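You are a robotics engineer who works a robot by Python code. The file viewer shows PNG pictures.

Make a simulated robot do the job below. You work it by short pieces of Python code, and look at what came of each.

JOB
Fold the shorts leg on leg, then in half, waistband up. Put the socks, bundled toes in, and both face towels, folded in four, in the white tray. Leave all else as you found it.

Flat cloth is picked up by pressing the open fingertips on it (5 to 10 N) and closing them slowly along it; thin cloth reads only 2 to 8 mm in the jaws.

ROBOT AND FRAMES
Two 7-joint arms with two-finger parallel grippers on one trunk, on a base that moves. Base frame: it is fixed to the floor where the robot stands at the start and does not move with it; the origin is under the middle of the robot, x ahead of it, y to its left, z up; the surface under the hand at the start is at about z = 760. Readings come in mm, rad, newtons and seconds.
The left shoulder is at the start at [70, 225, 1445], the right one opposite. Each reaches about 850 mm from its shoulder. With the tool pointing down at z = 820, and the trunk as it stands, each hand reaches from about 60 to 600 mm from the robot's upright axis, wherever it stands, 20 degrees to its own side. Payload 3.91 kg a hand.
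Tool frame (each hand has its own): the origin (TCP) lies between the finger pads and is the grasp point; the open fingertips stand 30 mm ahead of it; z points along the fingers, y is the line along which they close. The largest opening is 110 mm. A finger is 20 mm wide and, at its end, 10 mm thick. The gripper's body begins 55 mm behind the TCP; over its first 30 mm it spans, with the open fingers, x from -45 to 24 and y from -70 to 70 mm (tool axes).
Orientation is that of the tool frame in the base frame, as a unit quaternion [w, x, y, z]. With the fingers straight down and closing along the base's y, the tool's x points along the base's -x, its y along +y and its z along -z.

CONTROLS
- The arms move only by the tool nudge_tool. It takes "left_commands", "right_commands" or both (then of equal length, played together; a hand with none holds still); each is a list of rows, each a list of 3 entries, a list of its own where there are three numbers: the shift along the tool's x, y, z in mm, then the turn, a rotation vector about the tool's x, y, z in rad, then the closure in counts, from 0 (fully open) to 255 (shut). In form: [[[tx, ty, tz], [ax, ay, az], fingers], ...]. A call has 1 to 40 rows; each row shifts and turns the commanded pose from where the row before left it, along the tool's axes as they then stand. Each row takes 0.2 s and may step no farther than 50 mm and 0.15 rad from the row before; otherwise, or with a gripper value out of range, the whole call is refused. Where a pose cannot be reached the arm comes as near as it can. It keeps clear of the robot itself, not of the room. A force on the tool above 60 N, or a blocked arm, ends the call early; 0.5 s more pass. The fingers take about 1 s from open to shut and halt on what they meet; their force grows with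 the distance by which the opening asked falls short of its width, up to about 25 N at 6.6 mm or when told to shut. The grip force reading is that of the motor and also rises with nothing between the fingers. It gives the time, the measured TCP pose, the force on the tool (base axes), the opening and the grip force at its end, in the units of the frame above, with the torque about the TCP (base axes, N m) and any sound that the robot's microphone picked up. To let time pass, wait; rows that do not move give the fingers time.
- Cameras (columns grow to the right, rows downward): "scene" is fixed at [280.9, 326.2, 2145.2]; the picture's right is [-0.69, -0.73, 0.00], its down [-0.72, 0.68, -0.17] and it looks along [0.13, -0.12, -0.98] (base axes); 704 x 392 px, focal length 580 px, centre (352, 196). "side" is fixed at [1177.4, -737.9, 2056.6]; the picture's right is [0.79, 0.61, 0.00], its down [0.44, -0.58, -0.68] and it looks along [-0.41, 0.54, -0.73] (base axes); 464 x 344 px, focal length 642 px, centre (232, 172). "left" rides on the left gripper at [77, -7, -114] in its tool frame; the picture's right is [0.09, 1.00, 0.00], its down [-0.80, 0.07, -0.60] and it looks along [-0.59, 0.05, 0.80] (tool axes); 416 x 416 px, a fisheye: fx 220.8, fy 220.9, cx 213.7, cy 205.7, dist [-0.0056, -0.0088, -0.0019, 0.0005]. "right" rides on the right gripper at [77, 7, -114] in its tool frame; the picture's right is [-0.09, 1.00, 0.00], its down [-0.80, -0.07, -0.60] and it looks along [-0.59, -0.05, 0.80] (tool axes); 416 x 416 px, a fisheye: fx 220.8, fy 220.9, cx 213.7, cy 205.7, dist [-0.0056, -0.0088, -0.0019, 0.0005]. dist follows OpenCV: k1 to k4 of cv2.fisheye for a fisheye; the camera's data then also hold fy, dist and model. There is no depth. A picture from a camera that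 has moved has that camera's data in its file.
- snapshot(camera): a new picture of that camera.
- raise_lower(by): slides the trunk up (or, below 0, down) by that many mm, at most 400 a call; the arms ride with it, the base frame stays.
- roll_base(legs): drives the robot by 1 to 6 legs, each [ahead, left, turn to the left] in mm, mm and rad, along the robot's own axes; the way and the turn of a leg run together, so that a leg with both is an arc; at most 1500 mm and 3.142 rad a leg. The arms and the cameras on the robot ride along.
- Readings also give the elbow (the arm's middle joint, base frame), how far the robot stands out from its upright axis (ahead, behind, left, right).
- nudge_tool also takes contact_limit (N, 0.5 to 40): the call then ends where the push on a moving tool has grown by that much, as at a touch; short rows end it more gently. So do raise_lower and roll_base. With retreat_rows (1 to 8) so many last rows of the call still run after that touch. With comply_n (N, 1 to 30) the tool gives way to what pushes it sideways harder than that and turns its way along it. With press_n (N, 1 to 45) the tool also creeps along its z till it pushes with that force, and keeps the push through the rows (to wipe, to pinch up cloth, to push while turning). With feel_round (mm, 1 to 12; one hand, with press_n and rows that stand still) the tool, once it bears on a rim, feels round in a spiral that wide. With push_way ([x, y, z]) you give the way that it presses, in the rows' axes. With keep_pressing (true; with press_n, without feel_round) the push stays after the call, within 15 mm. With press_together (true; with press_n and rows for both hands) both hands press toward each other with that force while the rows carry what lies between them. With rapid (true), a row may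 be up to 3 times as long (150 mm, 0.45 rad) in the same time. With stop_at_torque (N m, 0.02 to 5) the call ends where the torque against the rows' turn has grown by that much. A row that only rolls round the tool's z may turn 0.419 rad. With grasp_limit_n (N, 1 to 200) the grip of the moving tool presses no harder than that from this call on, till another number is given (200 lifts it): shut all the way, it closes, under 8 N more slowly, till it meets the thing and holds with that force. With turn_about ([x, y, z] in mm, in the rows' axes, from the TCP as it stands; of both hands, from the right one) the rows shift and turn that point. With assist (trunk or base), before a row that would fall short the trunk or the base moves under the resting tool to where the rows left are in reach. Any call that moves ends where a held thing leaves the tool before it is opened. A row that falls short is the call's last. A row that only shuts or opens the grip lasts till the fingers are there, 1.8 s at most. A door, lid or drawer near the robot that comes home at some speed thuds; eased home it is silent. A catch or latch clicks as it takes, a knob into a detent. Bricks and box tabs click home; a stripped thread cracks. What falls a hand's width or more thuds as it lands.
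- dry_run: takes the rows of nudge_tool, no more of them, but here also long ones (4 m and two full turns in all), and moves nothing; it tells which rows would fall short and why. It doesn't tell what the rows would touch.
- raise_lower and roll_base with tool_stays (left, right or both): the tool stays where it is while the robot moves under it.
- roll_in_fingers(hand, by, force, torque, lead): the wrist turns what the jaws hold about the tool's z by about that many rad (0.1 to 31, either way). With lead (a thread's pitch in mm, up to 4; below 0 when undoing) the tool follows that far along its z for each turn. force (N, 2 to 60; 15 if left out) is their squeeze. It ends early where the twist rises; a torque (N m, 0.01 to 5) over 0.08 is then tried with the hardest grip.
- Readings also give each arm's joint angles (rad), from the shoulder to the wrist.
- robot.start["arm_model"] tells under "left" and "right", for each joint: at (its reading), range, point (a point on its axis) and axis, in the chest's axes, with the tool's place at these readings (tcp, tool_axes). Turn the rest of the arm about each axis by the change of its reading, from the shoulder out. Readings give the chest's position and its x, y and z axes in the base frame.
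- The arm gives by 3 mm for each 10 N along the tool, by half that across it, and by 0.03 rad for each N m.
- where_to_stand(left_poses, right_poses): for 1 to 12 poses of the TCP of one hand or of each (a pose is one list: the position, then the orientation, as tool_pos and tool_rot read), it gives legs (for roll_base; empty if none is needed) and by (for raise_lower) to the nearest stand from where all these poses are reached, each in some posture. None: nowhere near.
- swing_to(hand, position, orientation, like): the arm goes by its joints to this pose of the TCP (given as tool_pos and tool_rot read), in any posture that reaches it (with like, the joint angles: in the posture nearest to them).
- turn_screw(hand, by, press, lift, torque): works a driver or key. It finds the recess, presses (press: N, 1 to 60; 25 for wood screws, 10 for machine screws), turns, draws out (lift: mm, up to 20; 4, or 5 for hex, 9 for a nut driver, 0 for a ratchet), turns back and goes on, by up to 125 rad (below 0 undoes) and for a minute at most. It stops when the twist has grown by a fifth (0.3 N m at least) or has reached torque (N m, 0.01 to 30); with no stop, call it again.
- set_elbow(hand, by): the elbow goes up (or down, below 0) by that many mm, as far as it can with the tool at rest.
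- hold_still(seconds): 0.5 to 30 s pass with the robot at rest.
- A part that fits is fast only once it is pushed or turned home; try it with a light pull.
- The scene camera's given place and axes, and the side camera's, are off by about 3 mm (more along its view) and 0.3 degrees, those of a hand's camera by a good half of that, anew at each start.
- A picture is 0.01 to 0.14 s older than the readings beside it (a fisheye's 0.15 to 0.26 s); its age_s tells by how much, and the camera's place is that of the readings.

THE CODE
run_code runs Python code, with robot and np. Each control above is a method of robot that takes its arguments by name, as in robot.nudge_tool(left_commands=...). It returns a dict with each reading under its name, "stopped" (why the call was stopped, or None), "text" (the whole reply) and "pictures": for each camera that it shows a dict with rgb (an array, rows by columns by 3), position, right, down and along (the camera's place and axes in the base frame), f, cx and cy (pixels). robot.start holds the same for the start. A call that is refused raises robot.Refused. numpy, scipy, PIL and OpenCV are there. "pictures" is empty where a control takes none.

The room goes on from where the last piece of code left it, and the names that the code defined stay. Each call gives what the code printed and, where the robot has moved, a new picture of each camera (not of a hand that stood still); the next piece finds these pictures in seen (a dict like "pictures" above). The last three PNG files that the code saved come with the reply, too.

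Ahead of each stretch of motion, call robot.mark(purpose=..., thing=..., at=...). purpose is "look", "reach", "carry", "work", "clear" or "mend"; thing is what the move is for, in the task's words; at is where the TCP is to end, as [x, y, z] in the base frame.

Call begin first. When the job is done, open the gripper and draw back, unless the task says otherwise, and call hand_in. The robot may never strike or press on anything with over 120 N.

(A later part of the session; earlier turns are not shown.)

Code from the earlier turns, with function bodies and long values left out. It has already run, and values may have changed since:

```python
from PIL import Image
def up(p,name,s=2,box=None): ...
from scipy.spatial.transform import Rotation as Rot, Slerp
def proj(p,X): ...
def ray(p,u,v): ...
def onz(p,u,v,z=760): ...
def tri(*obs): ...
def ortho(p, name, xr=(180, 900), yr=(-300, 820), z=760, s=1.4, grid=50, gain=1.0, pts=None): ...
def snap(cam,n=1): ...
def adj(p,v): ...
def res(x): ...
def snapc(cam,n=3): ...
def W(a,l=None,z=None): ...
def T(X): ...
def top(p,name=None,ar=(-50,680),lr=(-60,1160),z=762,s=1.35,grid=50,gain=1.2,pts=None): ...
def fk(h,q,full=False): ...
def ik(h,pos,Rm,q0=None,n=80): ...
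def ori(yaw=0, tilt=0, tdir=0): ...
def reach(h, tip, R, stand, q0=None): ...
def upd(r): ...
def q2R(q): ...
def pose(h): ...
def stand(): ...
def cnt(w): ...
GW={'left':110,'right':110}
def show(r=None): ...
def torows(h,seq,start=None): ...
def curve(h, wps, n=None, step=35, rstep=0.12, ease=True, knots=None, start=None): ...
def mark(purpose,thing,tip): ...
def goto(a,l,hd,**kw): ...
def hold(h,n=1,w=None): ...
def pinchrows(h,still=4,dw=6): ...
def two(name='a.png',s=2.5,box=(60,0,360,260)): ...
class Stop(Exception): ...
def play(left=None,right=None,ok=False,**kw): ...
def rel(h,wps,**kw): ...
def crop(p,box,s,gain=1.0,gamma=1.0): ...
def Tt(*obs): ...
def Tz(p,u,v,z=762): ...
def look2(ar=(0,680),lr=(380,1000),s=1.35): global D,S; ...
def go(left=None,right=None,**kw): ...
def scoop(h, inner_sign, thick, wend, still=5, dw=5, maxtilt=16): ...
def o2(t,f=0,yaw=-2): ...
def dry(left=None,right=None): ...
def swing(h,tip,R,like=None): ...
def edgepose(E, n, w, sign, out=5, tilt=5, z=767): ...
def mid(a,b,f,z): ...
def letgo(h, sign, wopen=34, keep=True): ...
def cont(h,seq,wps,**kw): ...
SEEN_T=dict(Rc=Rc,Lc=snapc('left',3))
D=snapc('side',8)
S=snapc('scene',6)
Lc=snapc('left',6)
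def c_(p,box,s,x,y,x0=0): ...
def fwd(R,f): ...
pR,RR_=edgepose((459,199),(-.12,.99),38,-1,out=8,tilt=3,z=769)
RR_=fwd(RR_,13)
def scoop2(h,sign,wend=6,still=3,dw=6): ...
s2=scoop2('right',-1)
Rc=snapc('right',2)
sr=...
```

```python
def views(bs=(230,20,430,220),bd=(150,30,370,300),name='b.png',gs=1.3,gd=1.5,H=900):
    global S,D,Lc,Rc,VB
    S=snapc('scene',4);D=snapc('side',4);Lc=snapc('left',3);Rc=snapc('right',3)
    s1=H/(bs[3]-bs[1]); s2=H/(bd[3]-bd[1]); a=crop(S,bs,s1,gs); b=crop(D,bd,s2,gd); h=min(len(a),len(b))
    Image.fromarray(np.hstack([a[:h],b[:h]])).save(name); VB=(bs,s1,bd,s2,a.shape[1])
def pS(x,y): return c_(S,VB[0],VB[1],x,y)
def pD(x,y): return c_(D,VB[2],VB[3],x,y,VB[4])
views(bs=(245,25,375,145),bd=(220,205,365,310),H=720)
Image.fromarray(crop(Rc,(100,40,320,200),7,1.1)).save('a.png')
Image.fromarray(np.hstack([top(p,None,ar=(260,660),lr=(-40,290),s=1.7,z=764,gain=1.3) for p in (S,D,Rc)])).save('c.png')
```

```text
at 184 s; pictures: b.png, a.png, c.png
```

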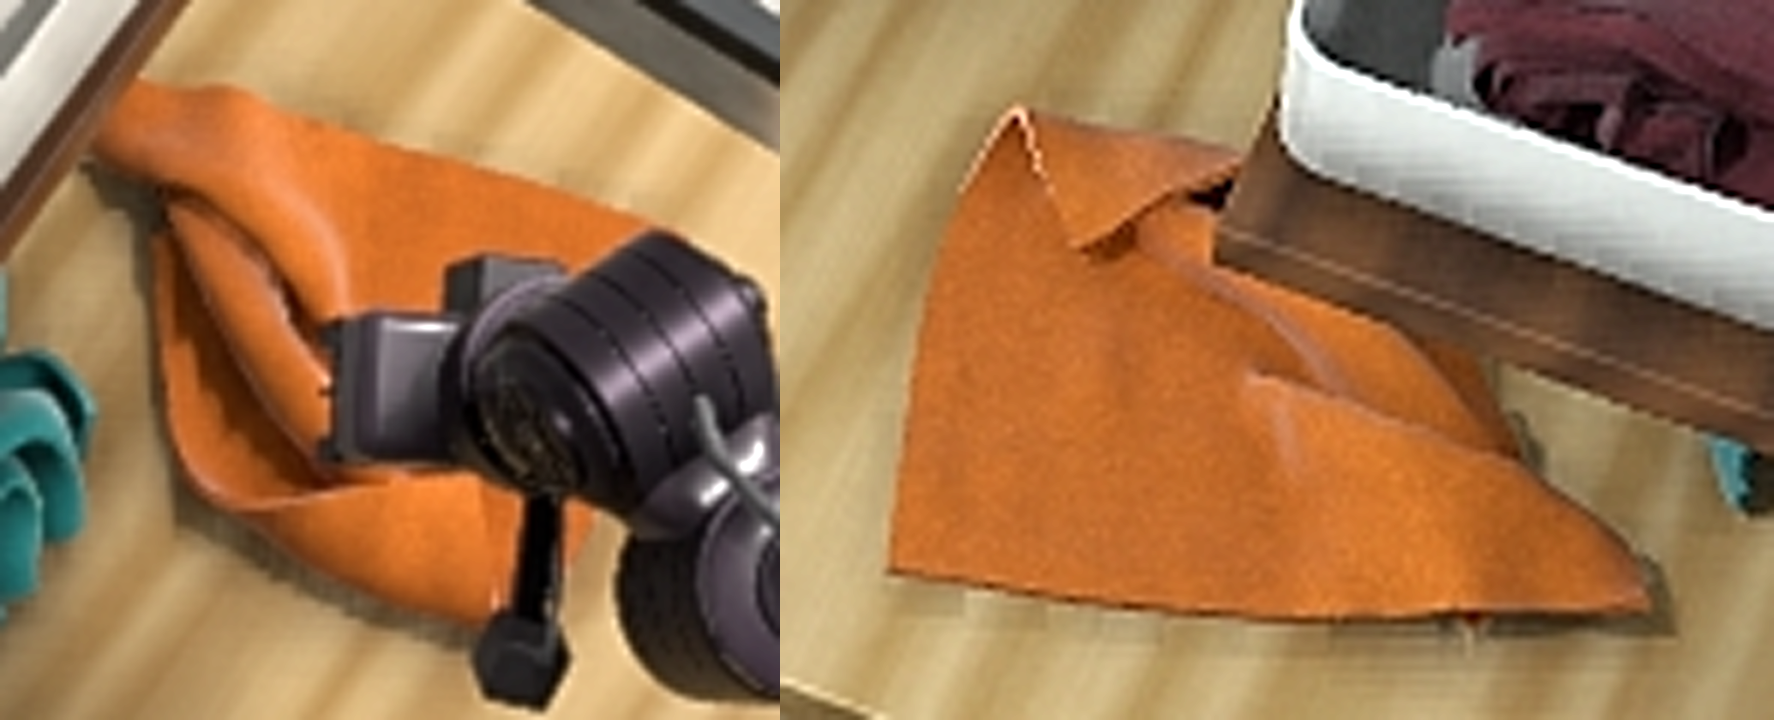

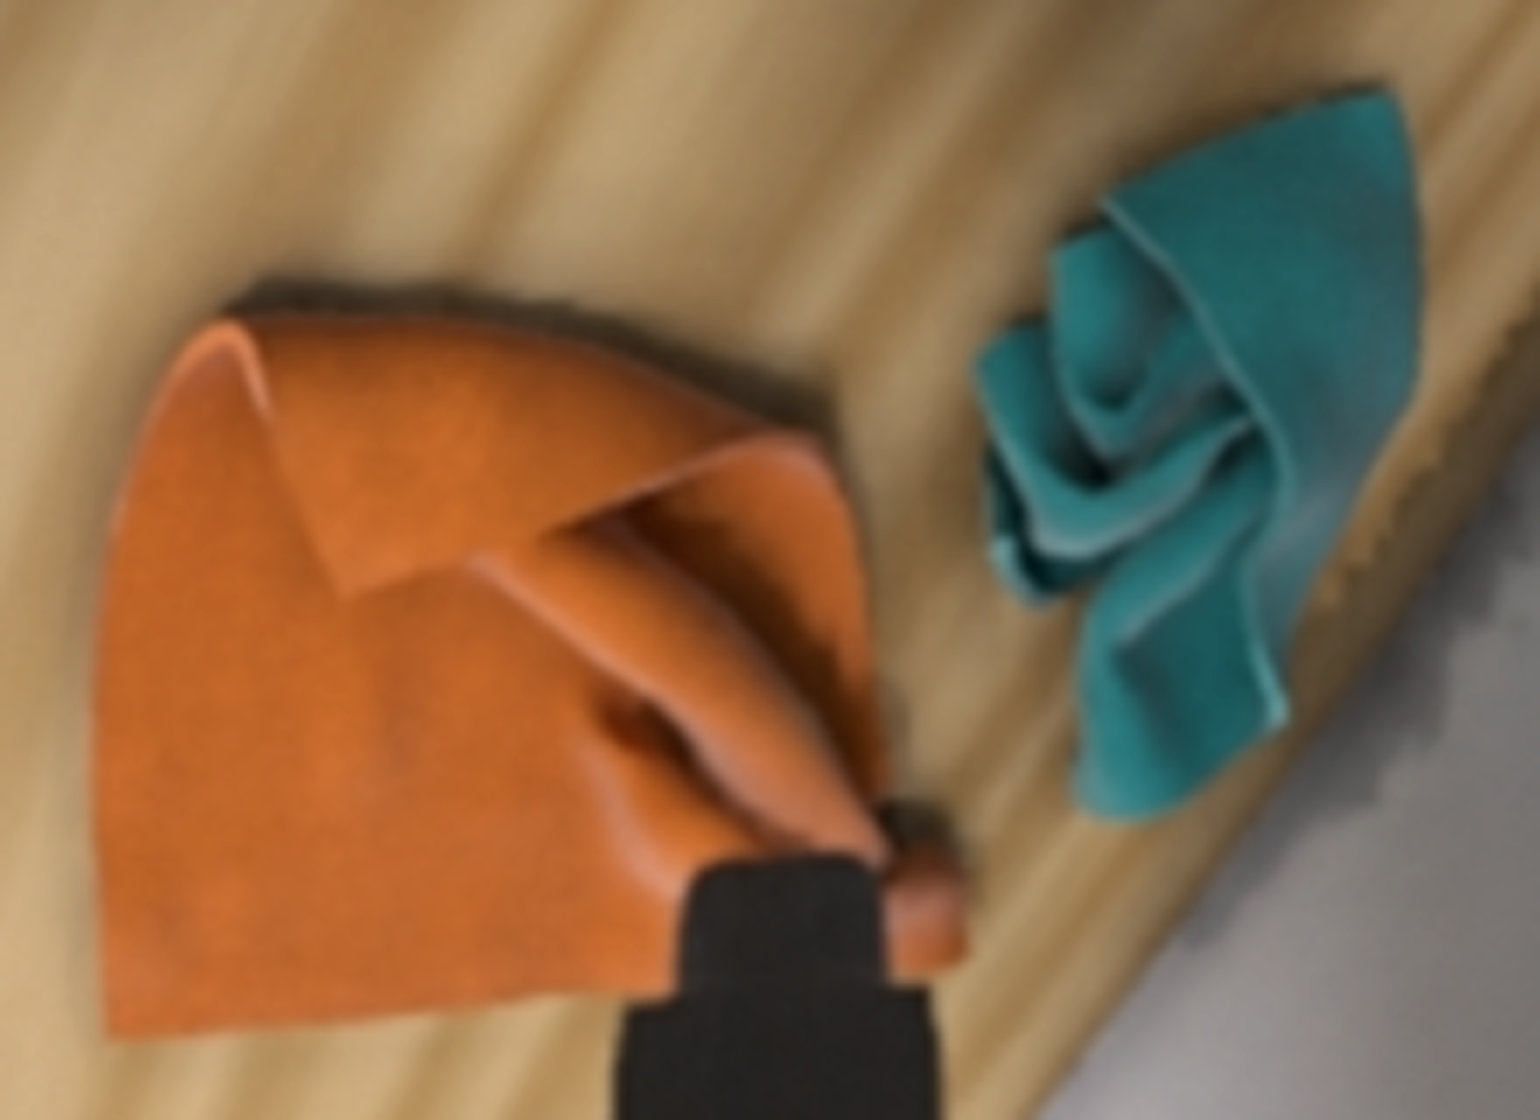

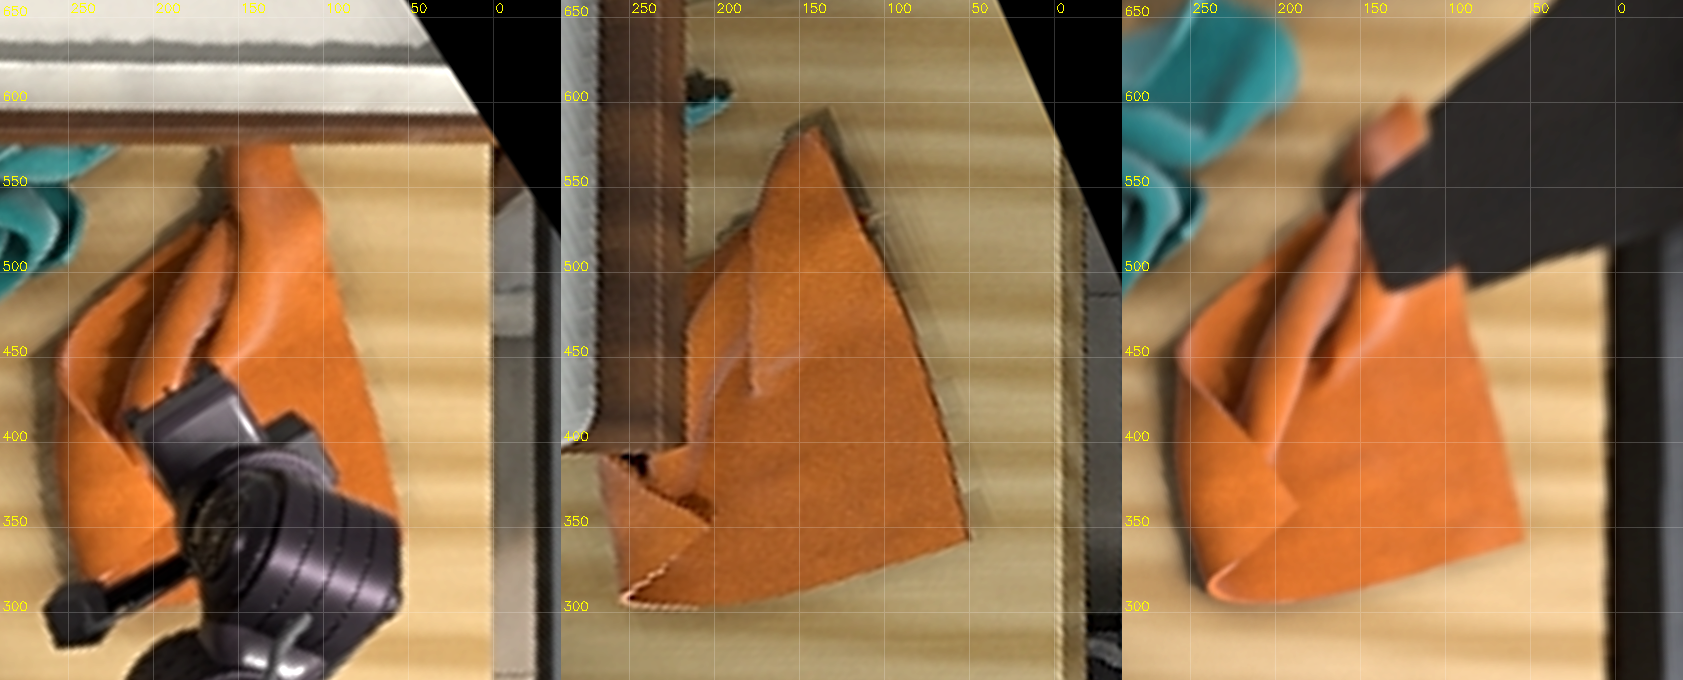

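```python
mark('mend','orange face towel',(372,82,762))
GW['right']=0
pR,RR_=edgepose((338,75),(-.973,-.23),42,1,out=5,tilt=4,z=768)
sr=curve('right',[(pR+[-3,8,45],RR_,42),(pR,RR_,42)],n=11,knots=[0,.75,1])
go(None,sr,quiet=True)
Rc=snapc('right',2); Image.fromarray(crop(Rc,(130,100,310,250),5,1.1)).save('b.png')
s2=scoop('right',1,2.5,6,still=3,dw=6,maxtilt=9); play(None,s2,press_n=6)
Rc=snapc('right',2); Image.fromarray(crop(Rc,(130,100,310,250),5,1.1)).save('a.png')
```

```text
DRY 11 every row is in reach
stopped: None ["right joints allow a turn about the tool's z of: [0.0, -6.283]", 'stops so far: 1']
left tip [267.5 548.8 878.7] z [ 0.17 -0.   -0.99] x [-0.7  -0.71 -0.12] w 36.0 gf 0.0 F [ 0.4 -0.1  0.3] elb [-126.  585. 1037.] q [-0.23  0.02 -0.06  2.02 -0.17 -1.62  1.02]
right tip [372.1  83.4 762.6] z [ 0.16  0.04 -0.99] x [-0.23  0.97 -0.  ] w 6.2 gf 6.3 F [-0.  -0.5  6. ] elb [   8.  180. 1050.] q [ 0.23 -0.18  0.28  1.27  0.55 -1.26  0.54]
stand [-147.6  353.5   -0.4 1333.6] t 194.4
at 194 s; pictures: scene, right, side, b.png, a.png
```

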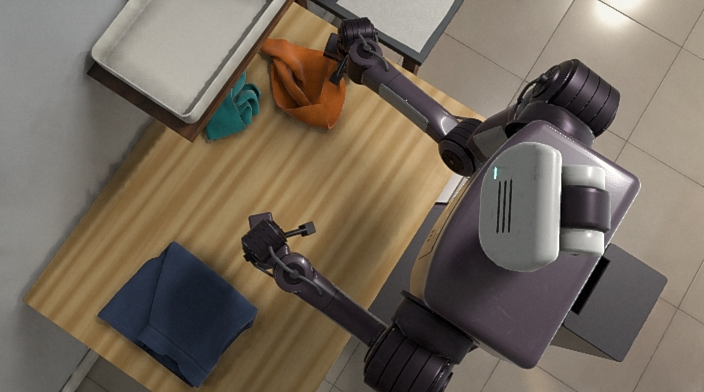

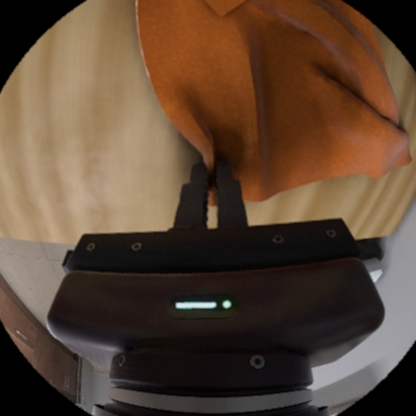

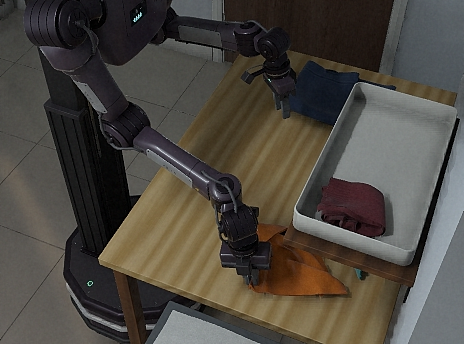

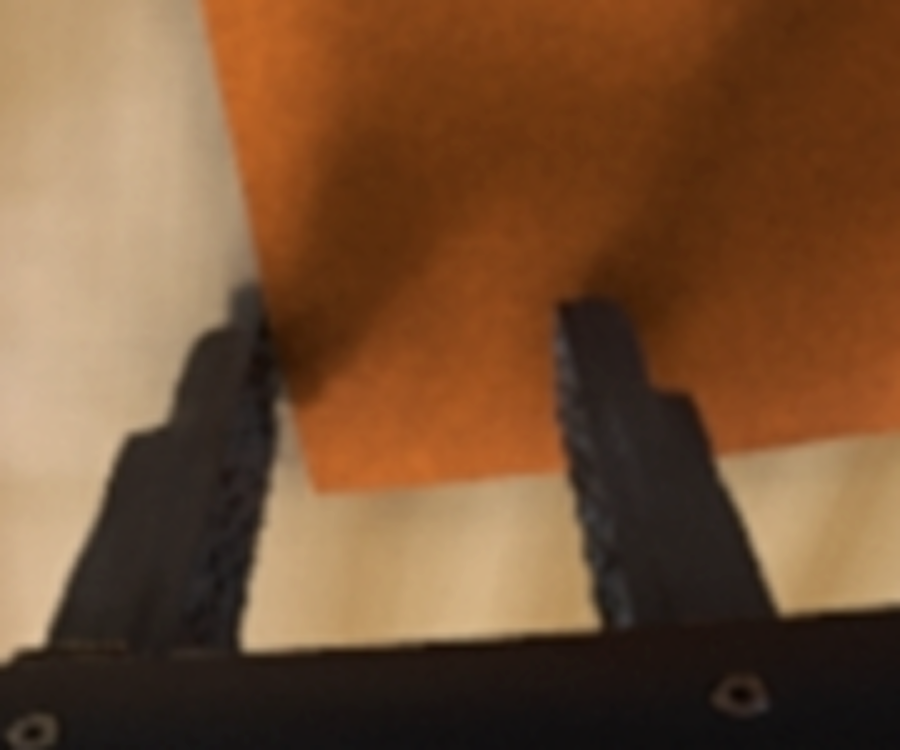

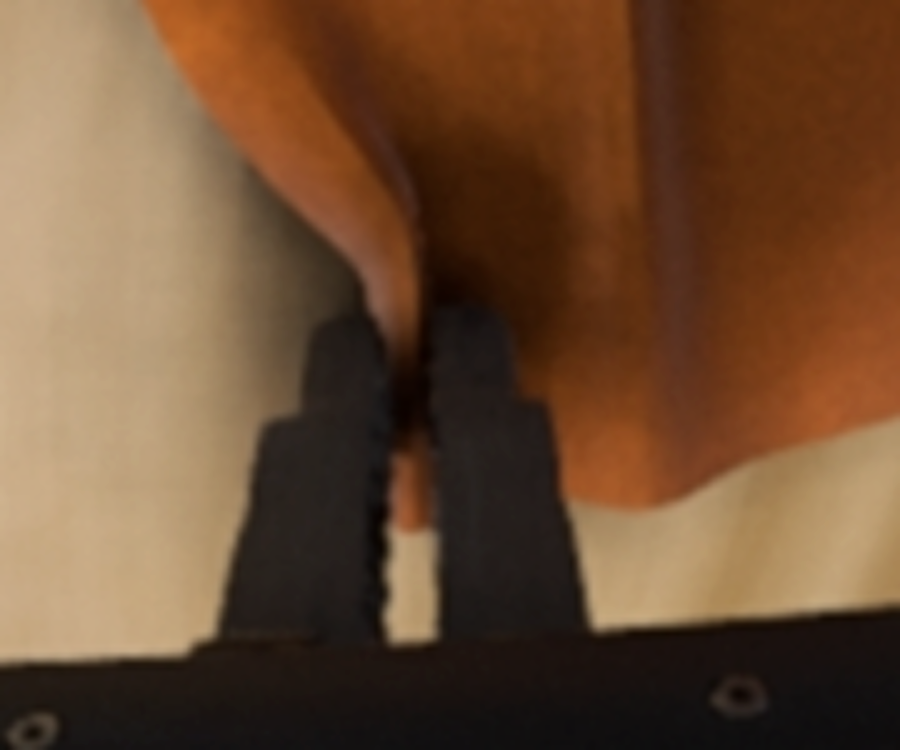

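```python
mark('work','orange face towel',(345,230,1225))
p,R=pose('right')
sr=cont('right',[(p+[0,0,3],R,0),(p+[0,0,7],R,0)],[((352,110,850),fwd(ori(-80),14),0),((338,175,990),fwd(ori(-86),28),0),((345,225,1112),fwd(ori(-90),42),0)],n=16)
go(None,sr,quiet=True)
show(upd(robot.raise_lower(by=109)))
views(); two(box=(0,0,416,260),s=2)
```

```text
DRY 18 every row is in reach
stopped: None ['stops so far: 1']
left tip [267.9 548.6 986.6] z [ 0.17 -0.   -0.99] x [-0.7  -0.71 -0.12] w 36.0 gf 0.0 F [ 0.3 -0.7 -1.1] elb [-127.  585. 1146.] q [-0.23  0.02 -0.06  2.02 -0.18 -1.61  1.02]
right tip [ 344.7  225.1 1217. ] z [ 0.66  0.   -0.75] x [-0.  1. -0.] w 4.2 gf 24.7 F [ 2.5 -1.3 -2.7] elb [  48.  -29. 1222.] q [ 0.48  0.61 -0.92  2.32  0.96 -1.74  1.66]
stand [-147.6  353.5   -0.4 1442.4] t 201.0
at 203 s; pictures: scene, right, left, side, b.png, a.png
```

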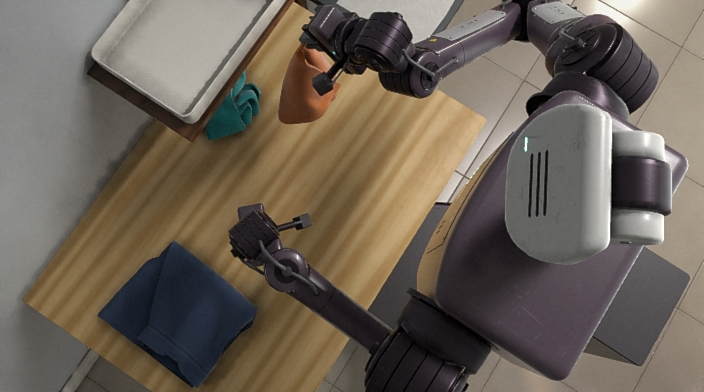

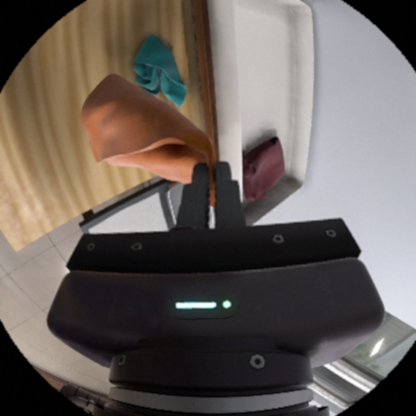

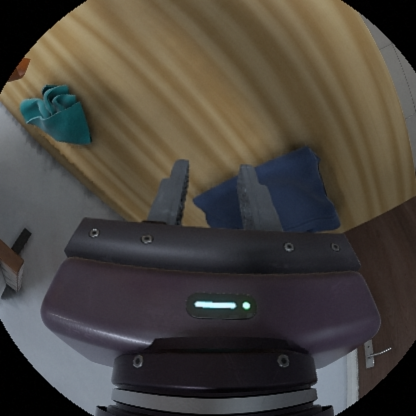

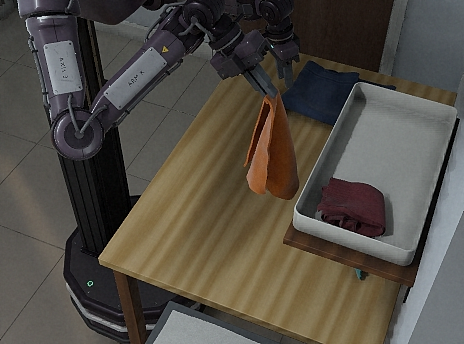

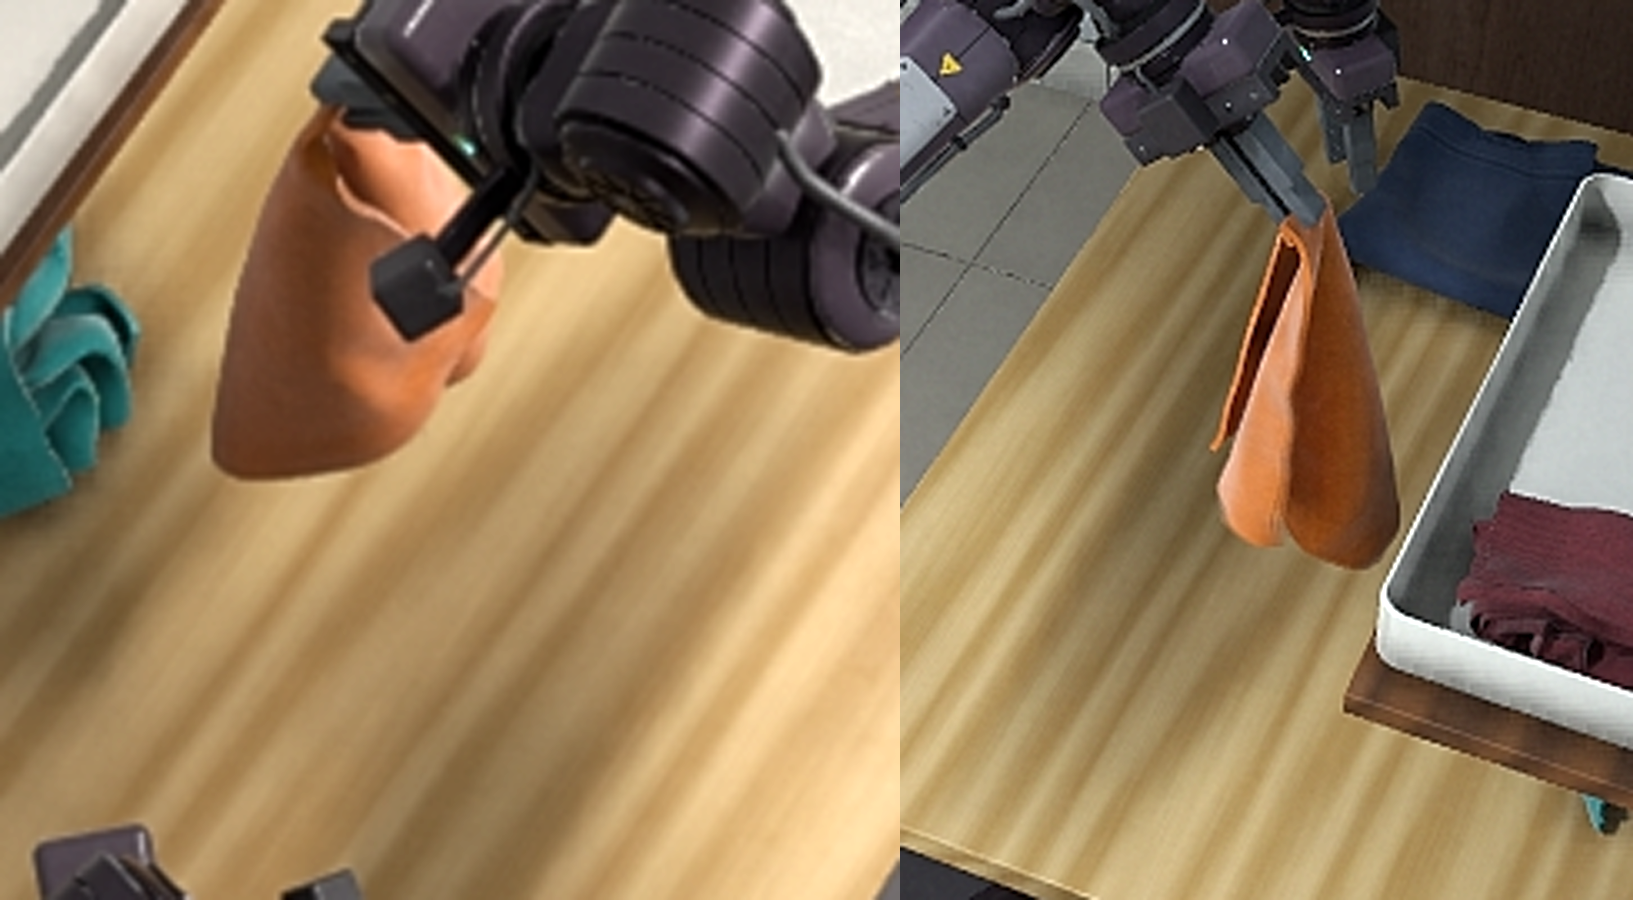

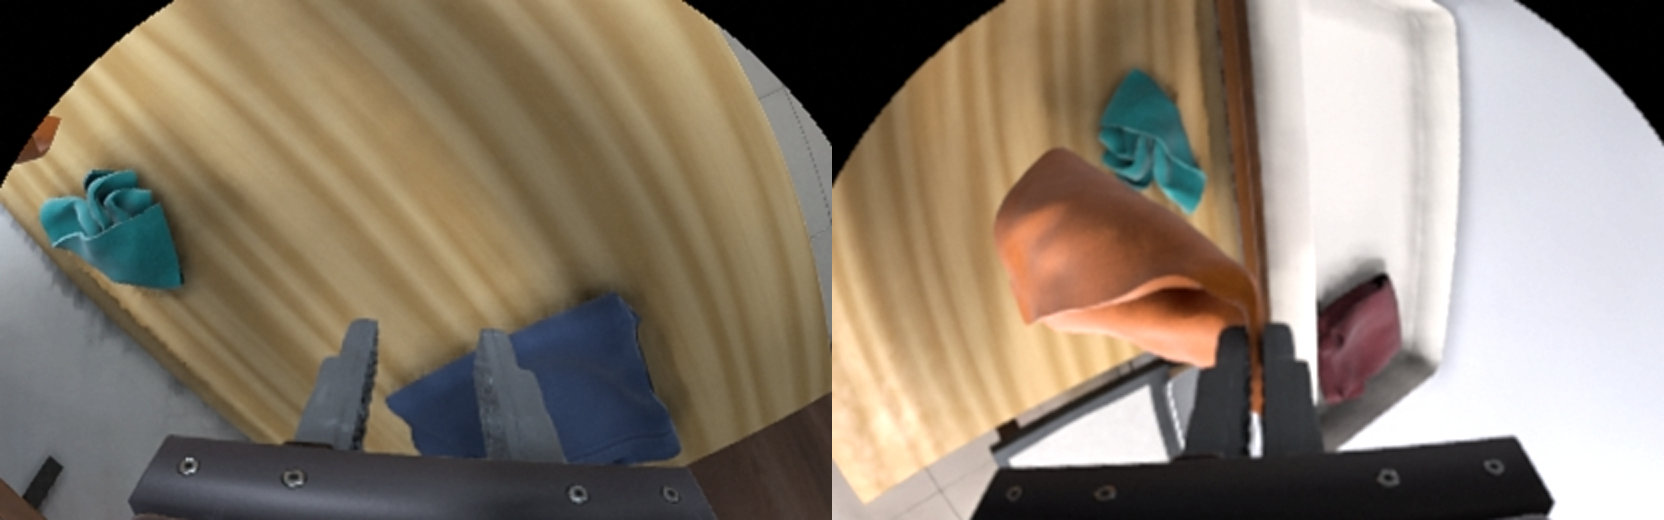

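```python
views(bs=(265,30,355,135),bd=(225,80,320,210),H=1000)
Image.fromarray(crop(Rc,(70,60,230,200),7,1.0)).save('a.png')
print(VB)
```

```text
((265, 30, 355, 135), 9.523809523809524, (225, 80, 320, 210), 7.6923076923076925, 857)
at 203 s; pictures: b.png, a.png
```

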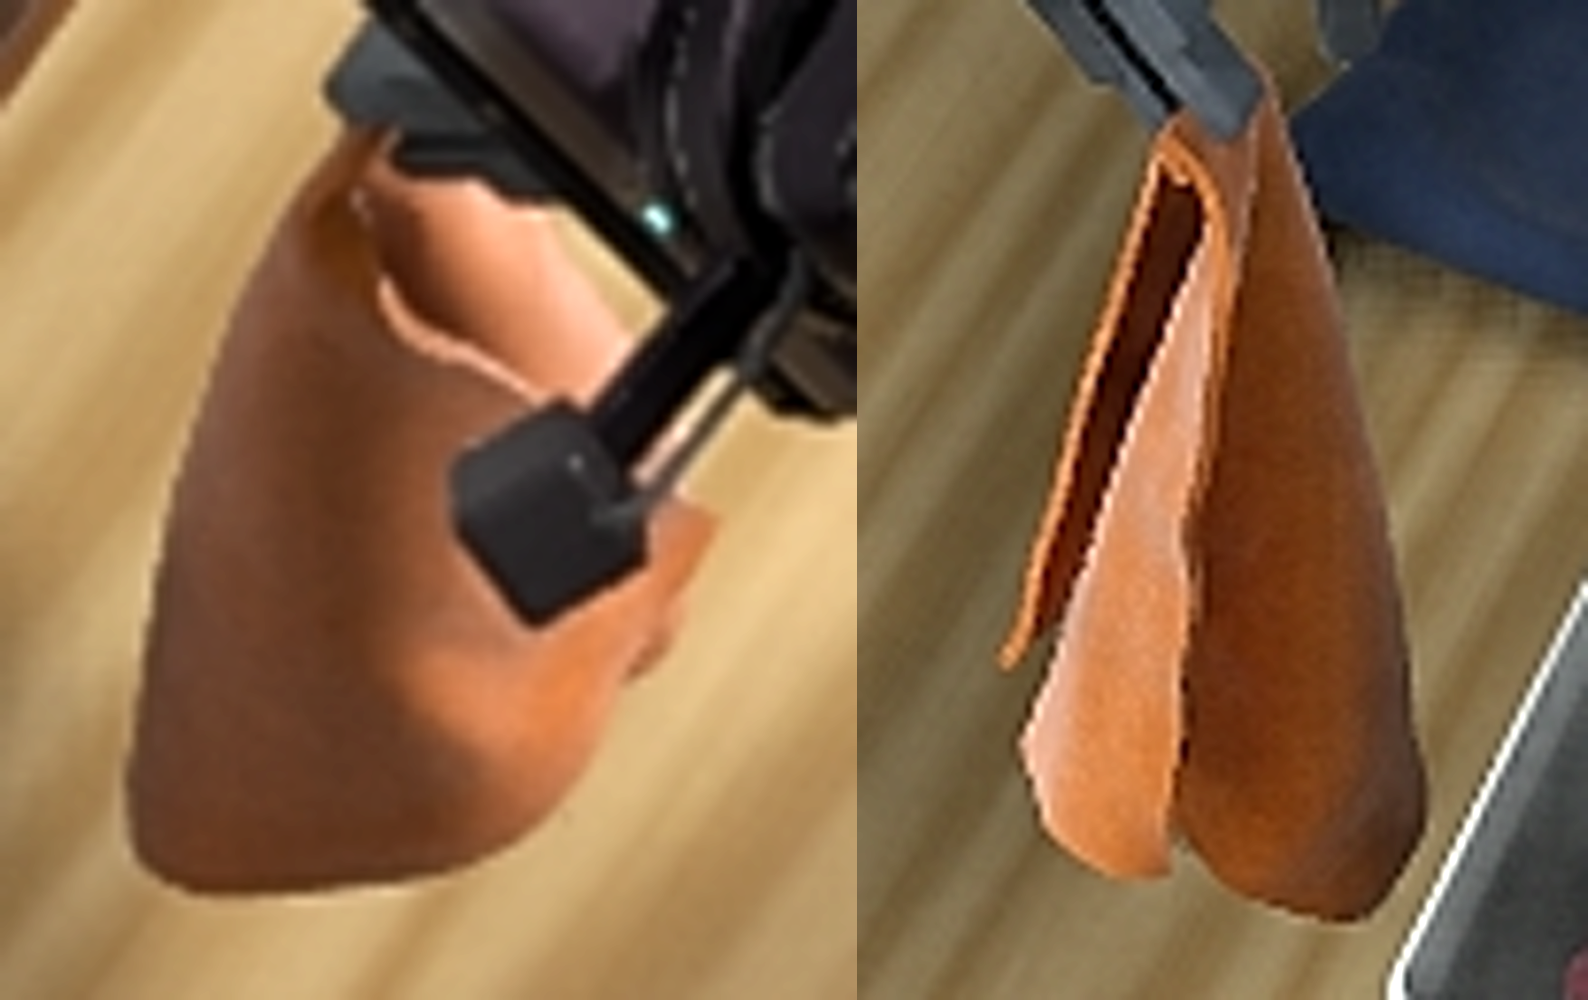

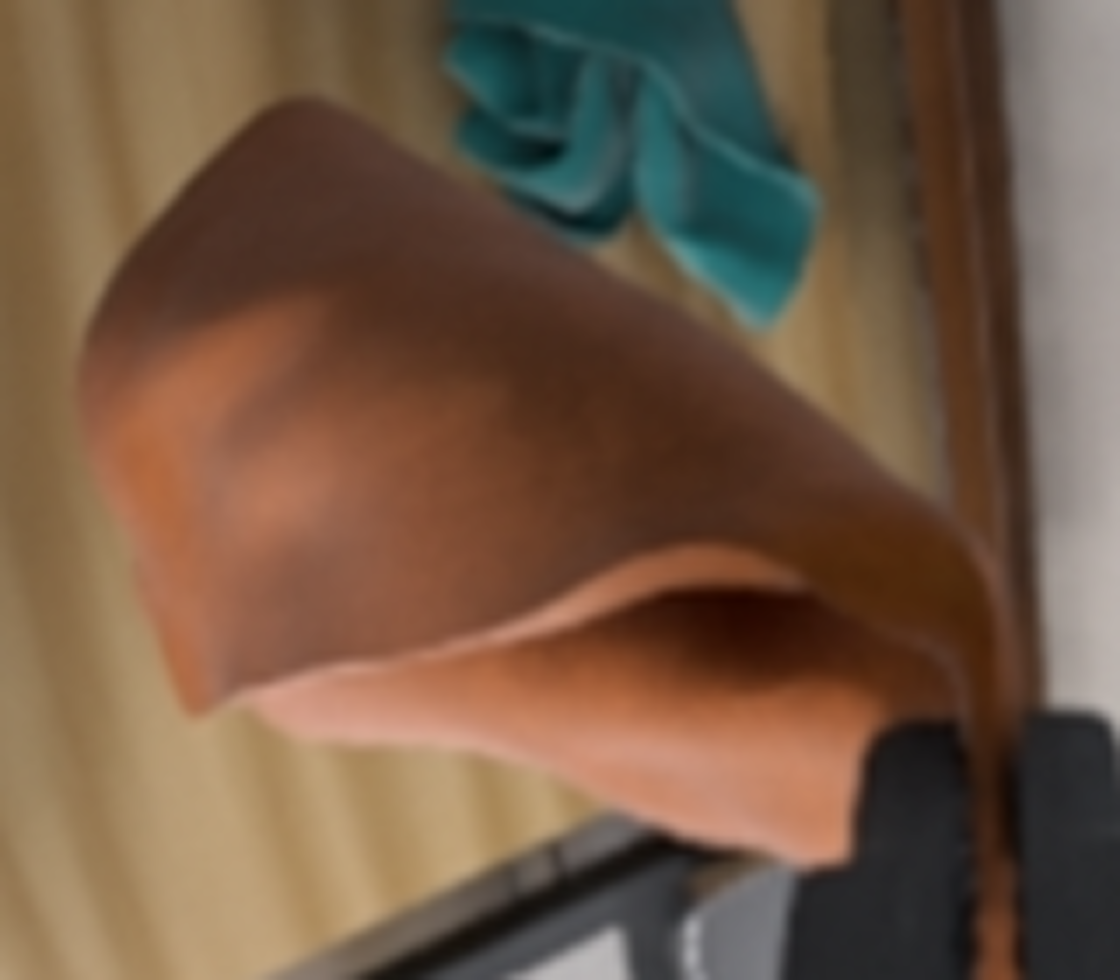

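```python
bR=(70,60)
print('P1',Tt(pS(718,518),pD(1003,668),c_(Rc,bR,7,195,717)))
def curve3(obsA,B,ptsB):
    # points seen in view A, matched with a polyline in view B
    out=[]
    P_=np.array(ptsB,float); dense=np.concatenate([np.linspace(P_[i],P_[i+1],25) for i in range(len(P_)-1)])
    for oa in obsA:
        best=min((Tt(oa,B(*q)) for q in dense),key=lambda t:t[1][0]); out.append(best)
    return out
hemD=[(1003,668),(1030,590),(1065,470),(1100,340),(1140,215),(1160,155)]
for t in curve3([c_(Rc,bR,7,x,y) for x,y in((260,685),(350,662),(480,635),(600,575))],pD,hemD): print('hem',t)
lowS=[(718,518),(690,570),(650,640),(610,710),(570,790),(500,850),(400,885),(200,893)]
for t in curve3([c_(Rc,bR,7,x,y) for x,y in((160,620),(120,510),(85,400),(130,250),(290,100))],pS,lowS): print('low',t)
for t in curve3([c_(Rc,bR,7,x,y) for x,y in((300,735),(470,748),(640,820))],pD,[(1022,745),(1060,640),(1110,490),(1160,340),(1200,240)]): print('2nd cone',t)
```

```text
P1 (array([ 297.1,  199.2, 1015. ]), [0.9, 0.5, 1.3])
hem (array([ 303.7,  217. , 1065.9]), [0.1, 0.1])
hem (array([ 309.1,  229.8, 1112.3]), [0.0, 0.0])
hem (array([ 315.4,  240.7, 1154.3]), [0.0, 0.0])
hem (array([ 320.5,  249.8, 1178.4]), [1.8, 1.8])
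low (array([303. , 212.2, 974.9]), [0.0, 0.0])
low (array([303. , 237.9, 963.2]), [0.0, 0.0])
low (array([299.7, 267.1, 979.8]), [0.1, 0.1])
low (array([317.8, 295.6, 975.6]), [0.3, 0.3])
low (array([358.1, 319.4, 971.2]), [3.6, 3.6])
2nd cone (array([ 314.8,  193.6, 1034.3]), [0.0, 0.0])
2nd cone (array([ 327. ,  205.1, 1103.5]), [0.1, 0.1])
2nd cone (array([ 335.9,  201. , 1143.5]), [0.1, 0.1])
at 203 s; pictures: none, as the robot has not moved
```

```python
def frame(z,x):
    z=np.array(z,float); z/=np.linalg.norm(z); x=np.array(x,float); x-=z*(x@z); x/=np.linalg.norm(x)
    return Rot.from_matrix(np.c_[x,np.cross(z,x),z])
def azel(az,el): return np.array([np.cos(np.radians(az))*np.cos(np.radians(el)),np.sin(np.radians(az))*np.cos(np.radians(el)),np.sin(np.radians(el))])
RLp=frame(azel(-50,-20),(0,0,-1))
sl=curve('left',[((225,440,1005),RLp,50)],n=20)
for t in (46,52):
    sr=curve('right',[((352,225,1215),fwd(ori(-45),t),0),((358,230,1212),fwd(ori(0),t),0),((358,235,1210),fwd(ori(40),t),0)],n=20)
    print(dry(sl,sr))
```

```text
every row is in reach
every row is in reach
at 203 s; pictures: scene, side
```

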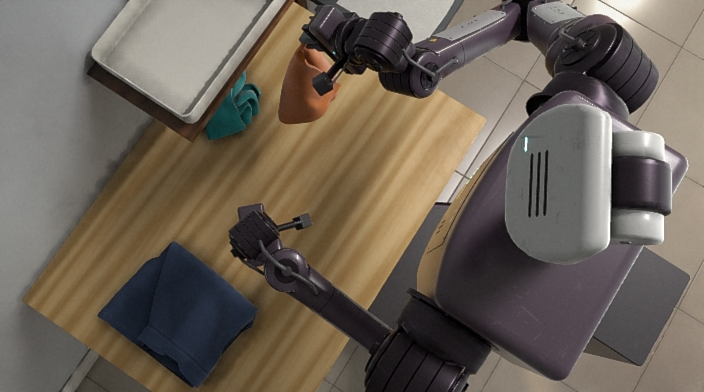

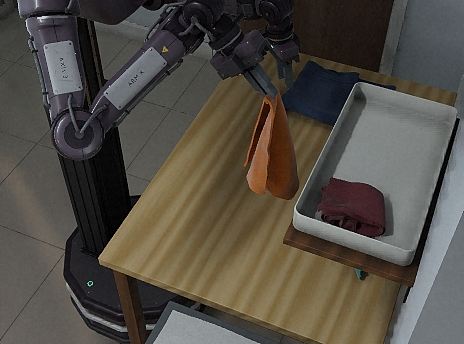

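```python
t=46
sr=curve('right',[((350,225,1215),fwd(ori(-45),t),0),((352,230,1212),fwd(ori(0),t),0),((352,235,1210),fwd(ori(40),t),0)],n=20)
mark('reach','orange face towel',(290,290,1000))
go(sl,sr)
views(bs=(240,20,370,160),bd=(205,60,330,230),H=1000); two(box=(60,0,360,260),s=2.7)
```

```text
DRY 20 every row is in reach
stopped: None ["left joints allow a turn about the tool's z of: [3.491, -3.142]", "right joints allow a turn about the tool's z of: [3.665, -3.665]", 'stops so far: 1']
left tip [ 224.7  439.  1005.7] z [ 0.6  -0.72 -0.34] x [-0.22  0.26 -0.94] w 51.0 gf 0.0 F [ 2.3 -1.3  0. ] elb [-195.  753. 1227.] q [-0.58  0.63 -0.23  1.97 -0.39  0.11  0.21]
right tip [ 352.5  235.7 1210.7] z [ 0.72 -0.   -0.69] x [-0.53 -0.64 -0.55] w 4.0 gf 24.7 F [ 3.  -0.3 -2.6] elb [  -3.   -9. 1188.] q [ 0.23  0.52 -0.66  2.34  0.28 -1.58 -0.16]
stand [-147.6  353.5   -0.4 1442.5] t 208.0
at 210 s; pictures: scene, right, left, side, b.png, a.png
```

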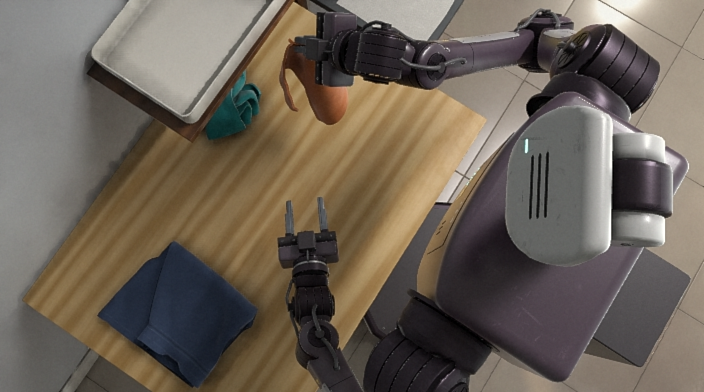

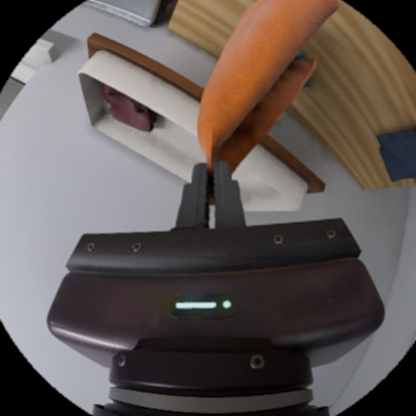

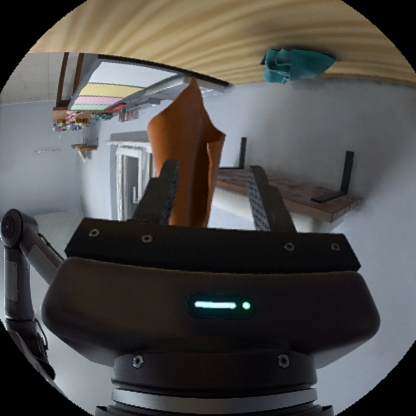

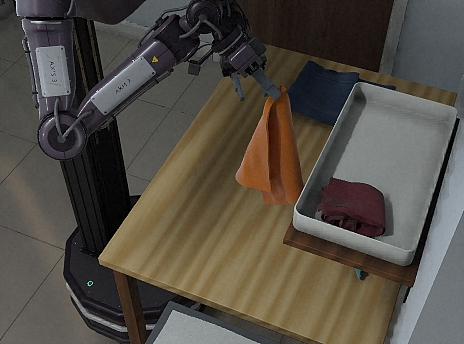

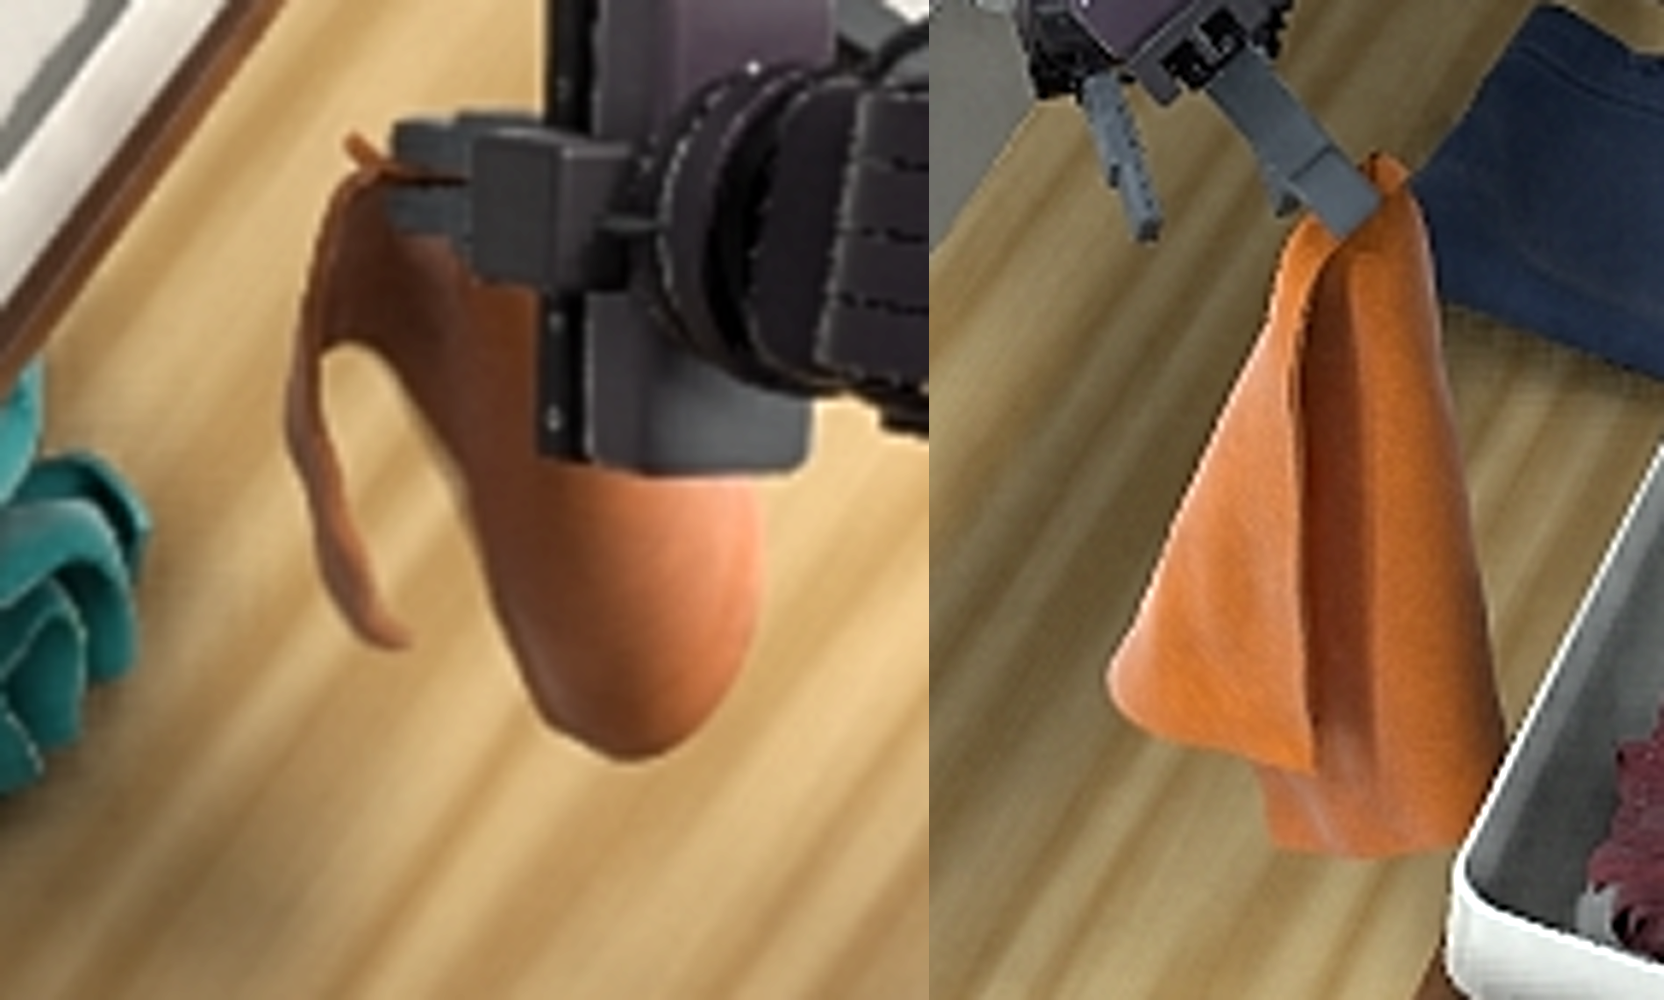

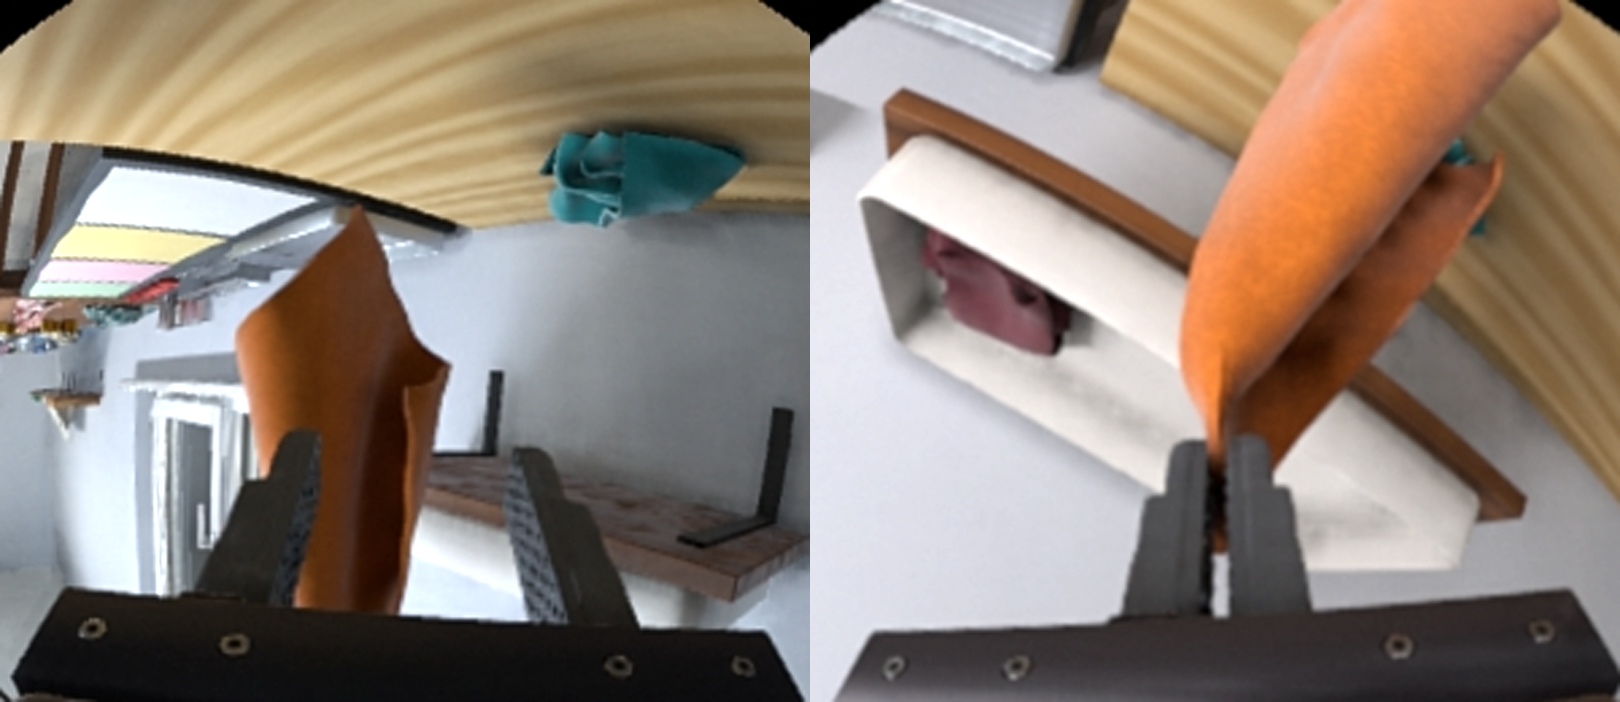

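```python
Image.fromarray(np.hstack([crop(Lc,(165,90,255,230),7,1.7),crop(Rc,(215,30,335,170),7,1.2)])).save('a.png')
print('P3',Tt(pS(410,642),c_(Lc,(60,0),2.7,408,387),c_(Rc,(60,0),2.7,1500,152,810)))
print('P3',Tt(pS(410,642),c_(Lc,(60,0),2.7,408,387)))
print('P4',Tt(pS(335,345),c_(Lc,(60,0),2.7,358,205)))
```

```text
P3 (array([348.7, 287. , 986.7]), [2.2, 1.4, 1.0])
P3 (array([348.8, 286.4, 986.2]), [1.7, 1.7])
P4 (array([433.8, 161.7, 835.4]), [36.3, 36.3])
at 210 s; pictures: a.png
```

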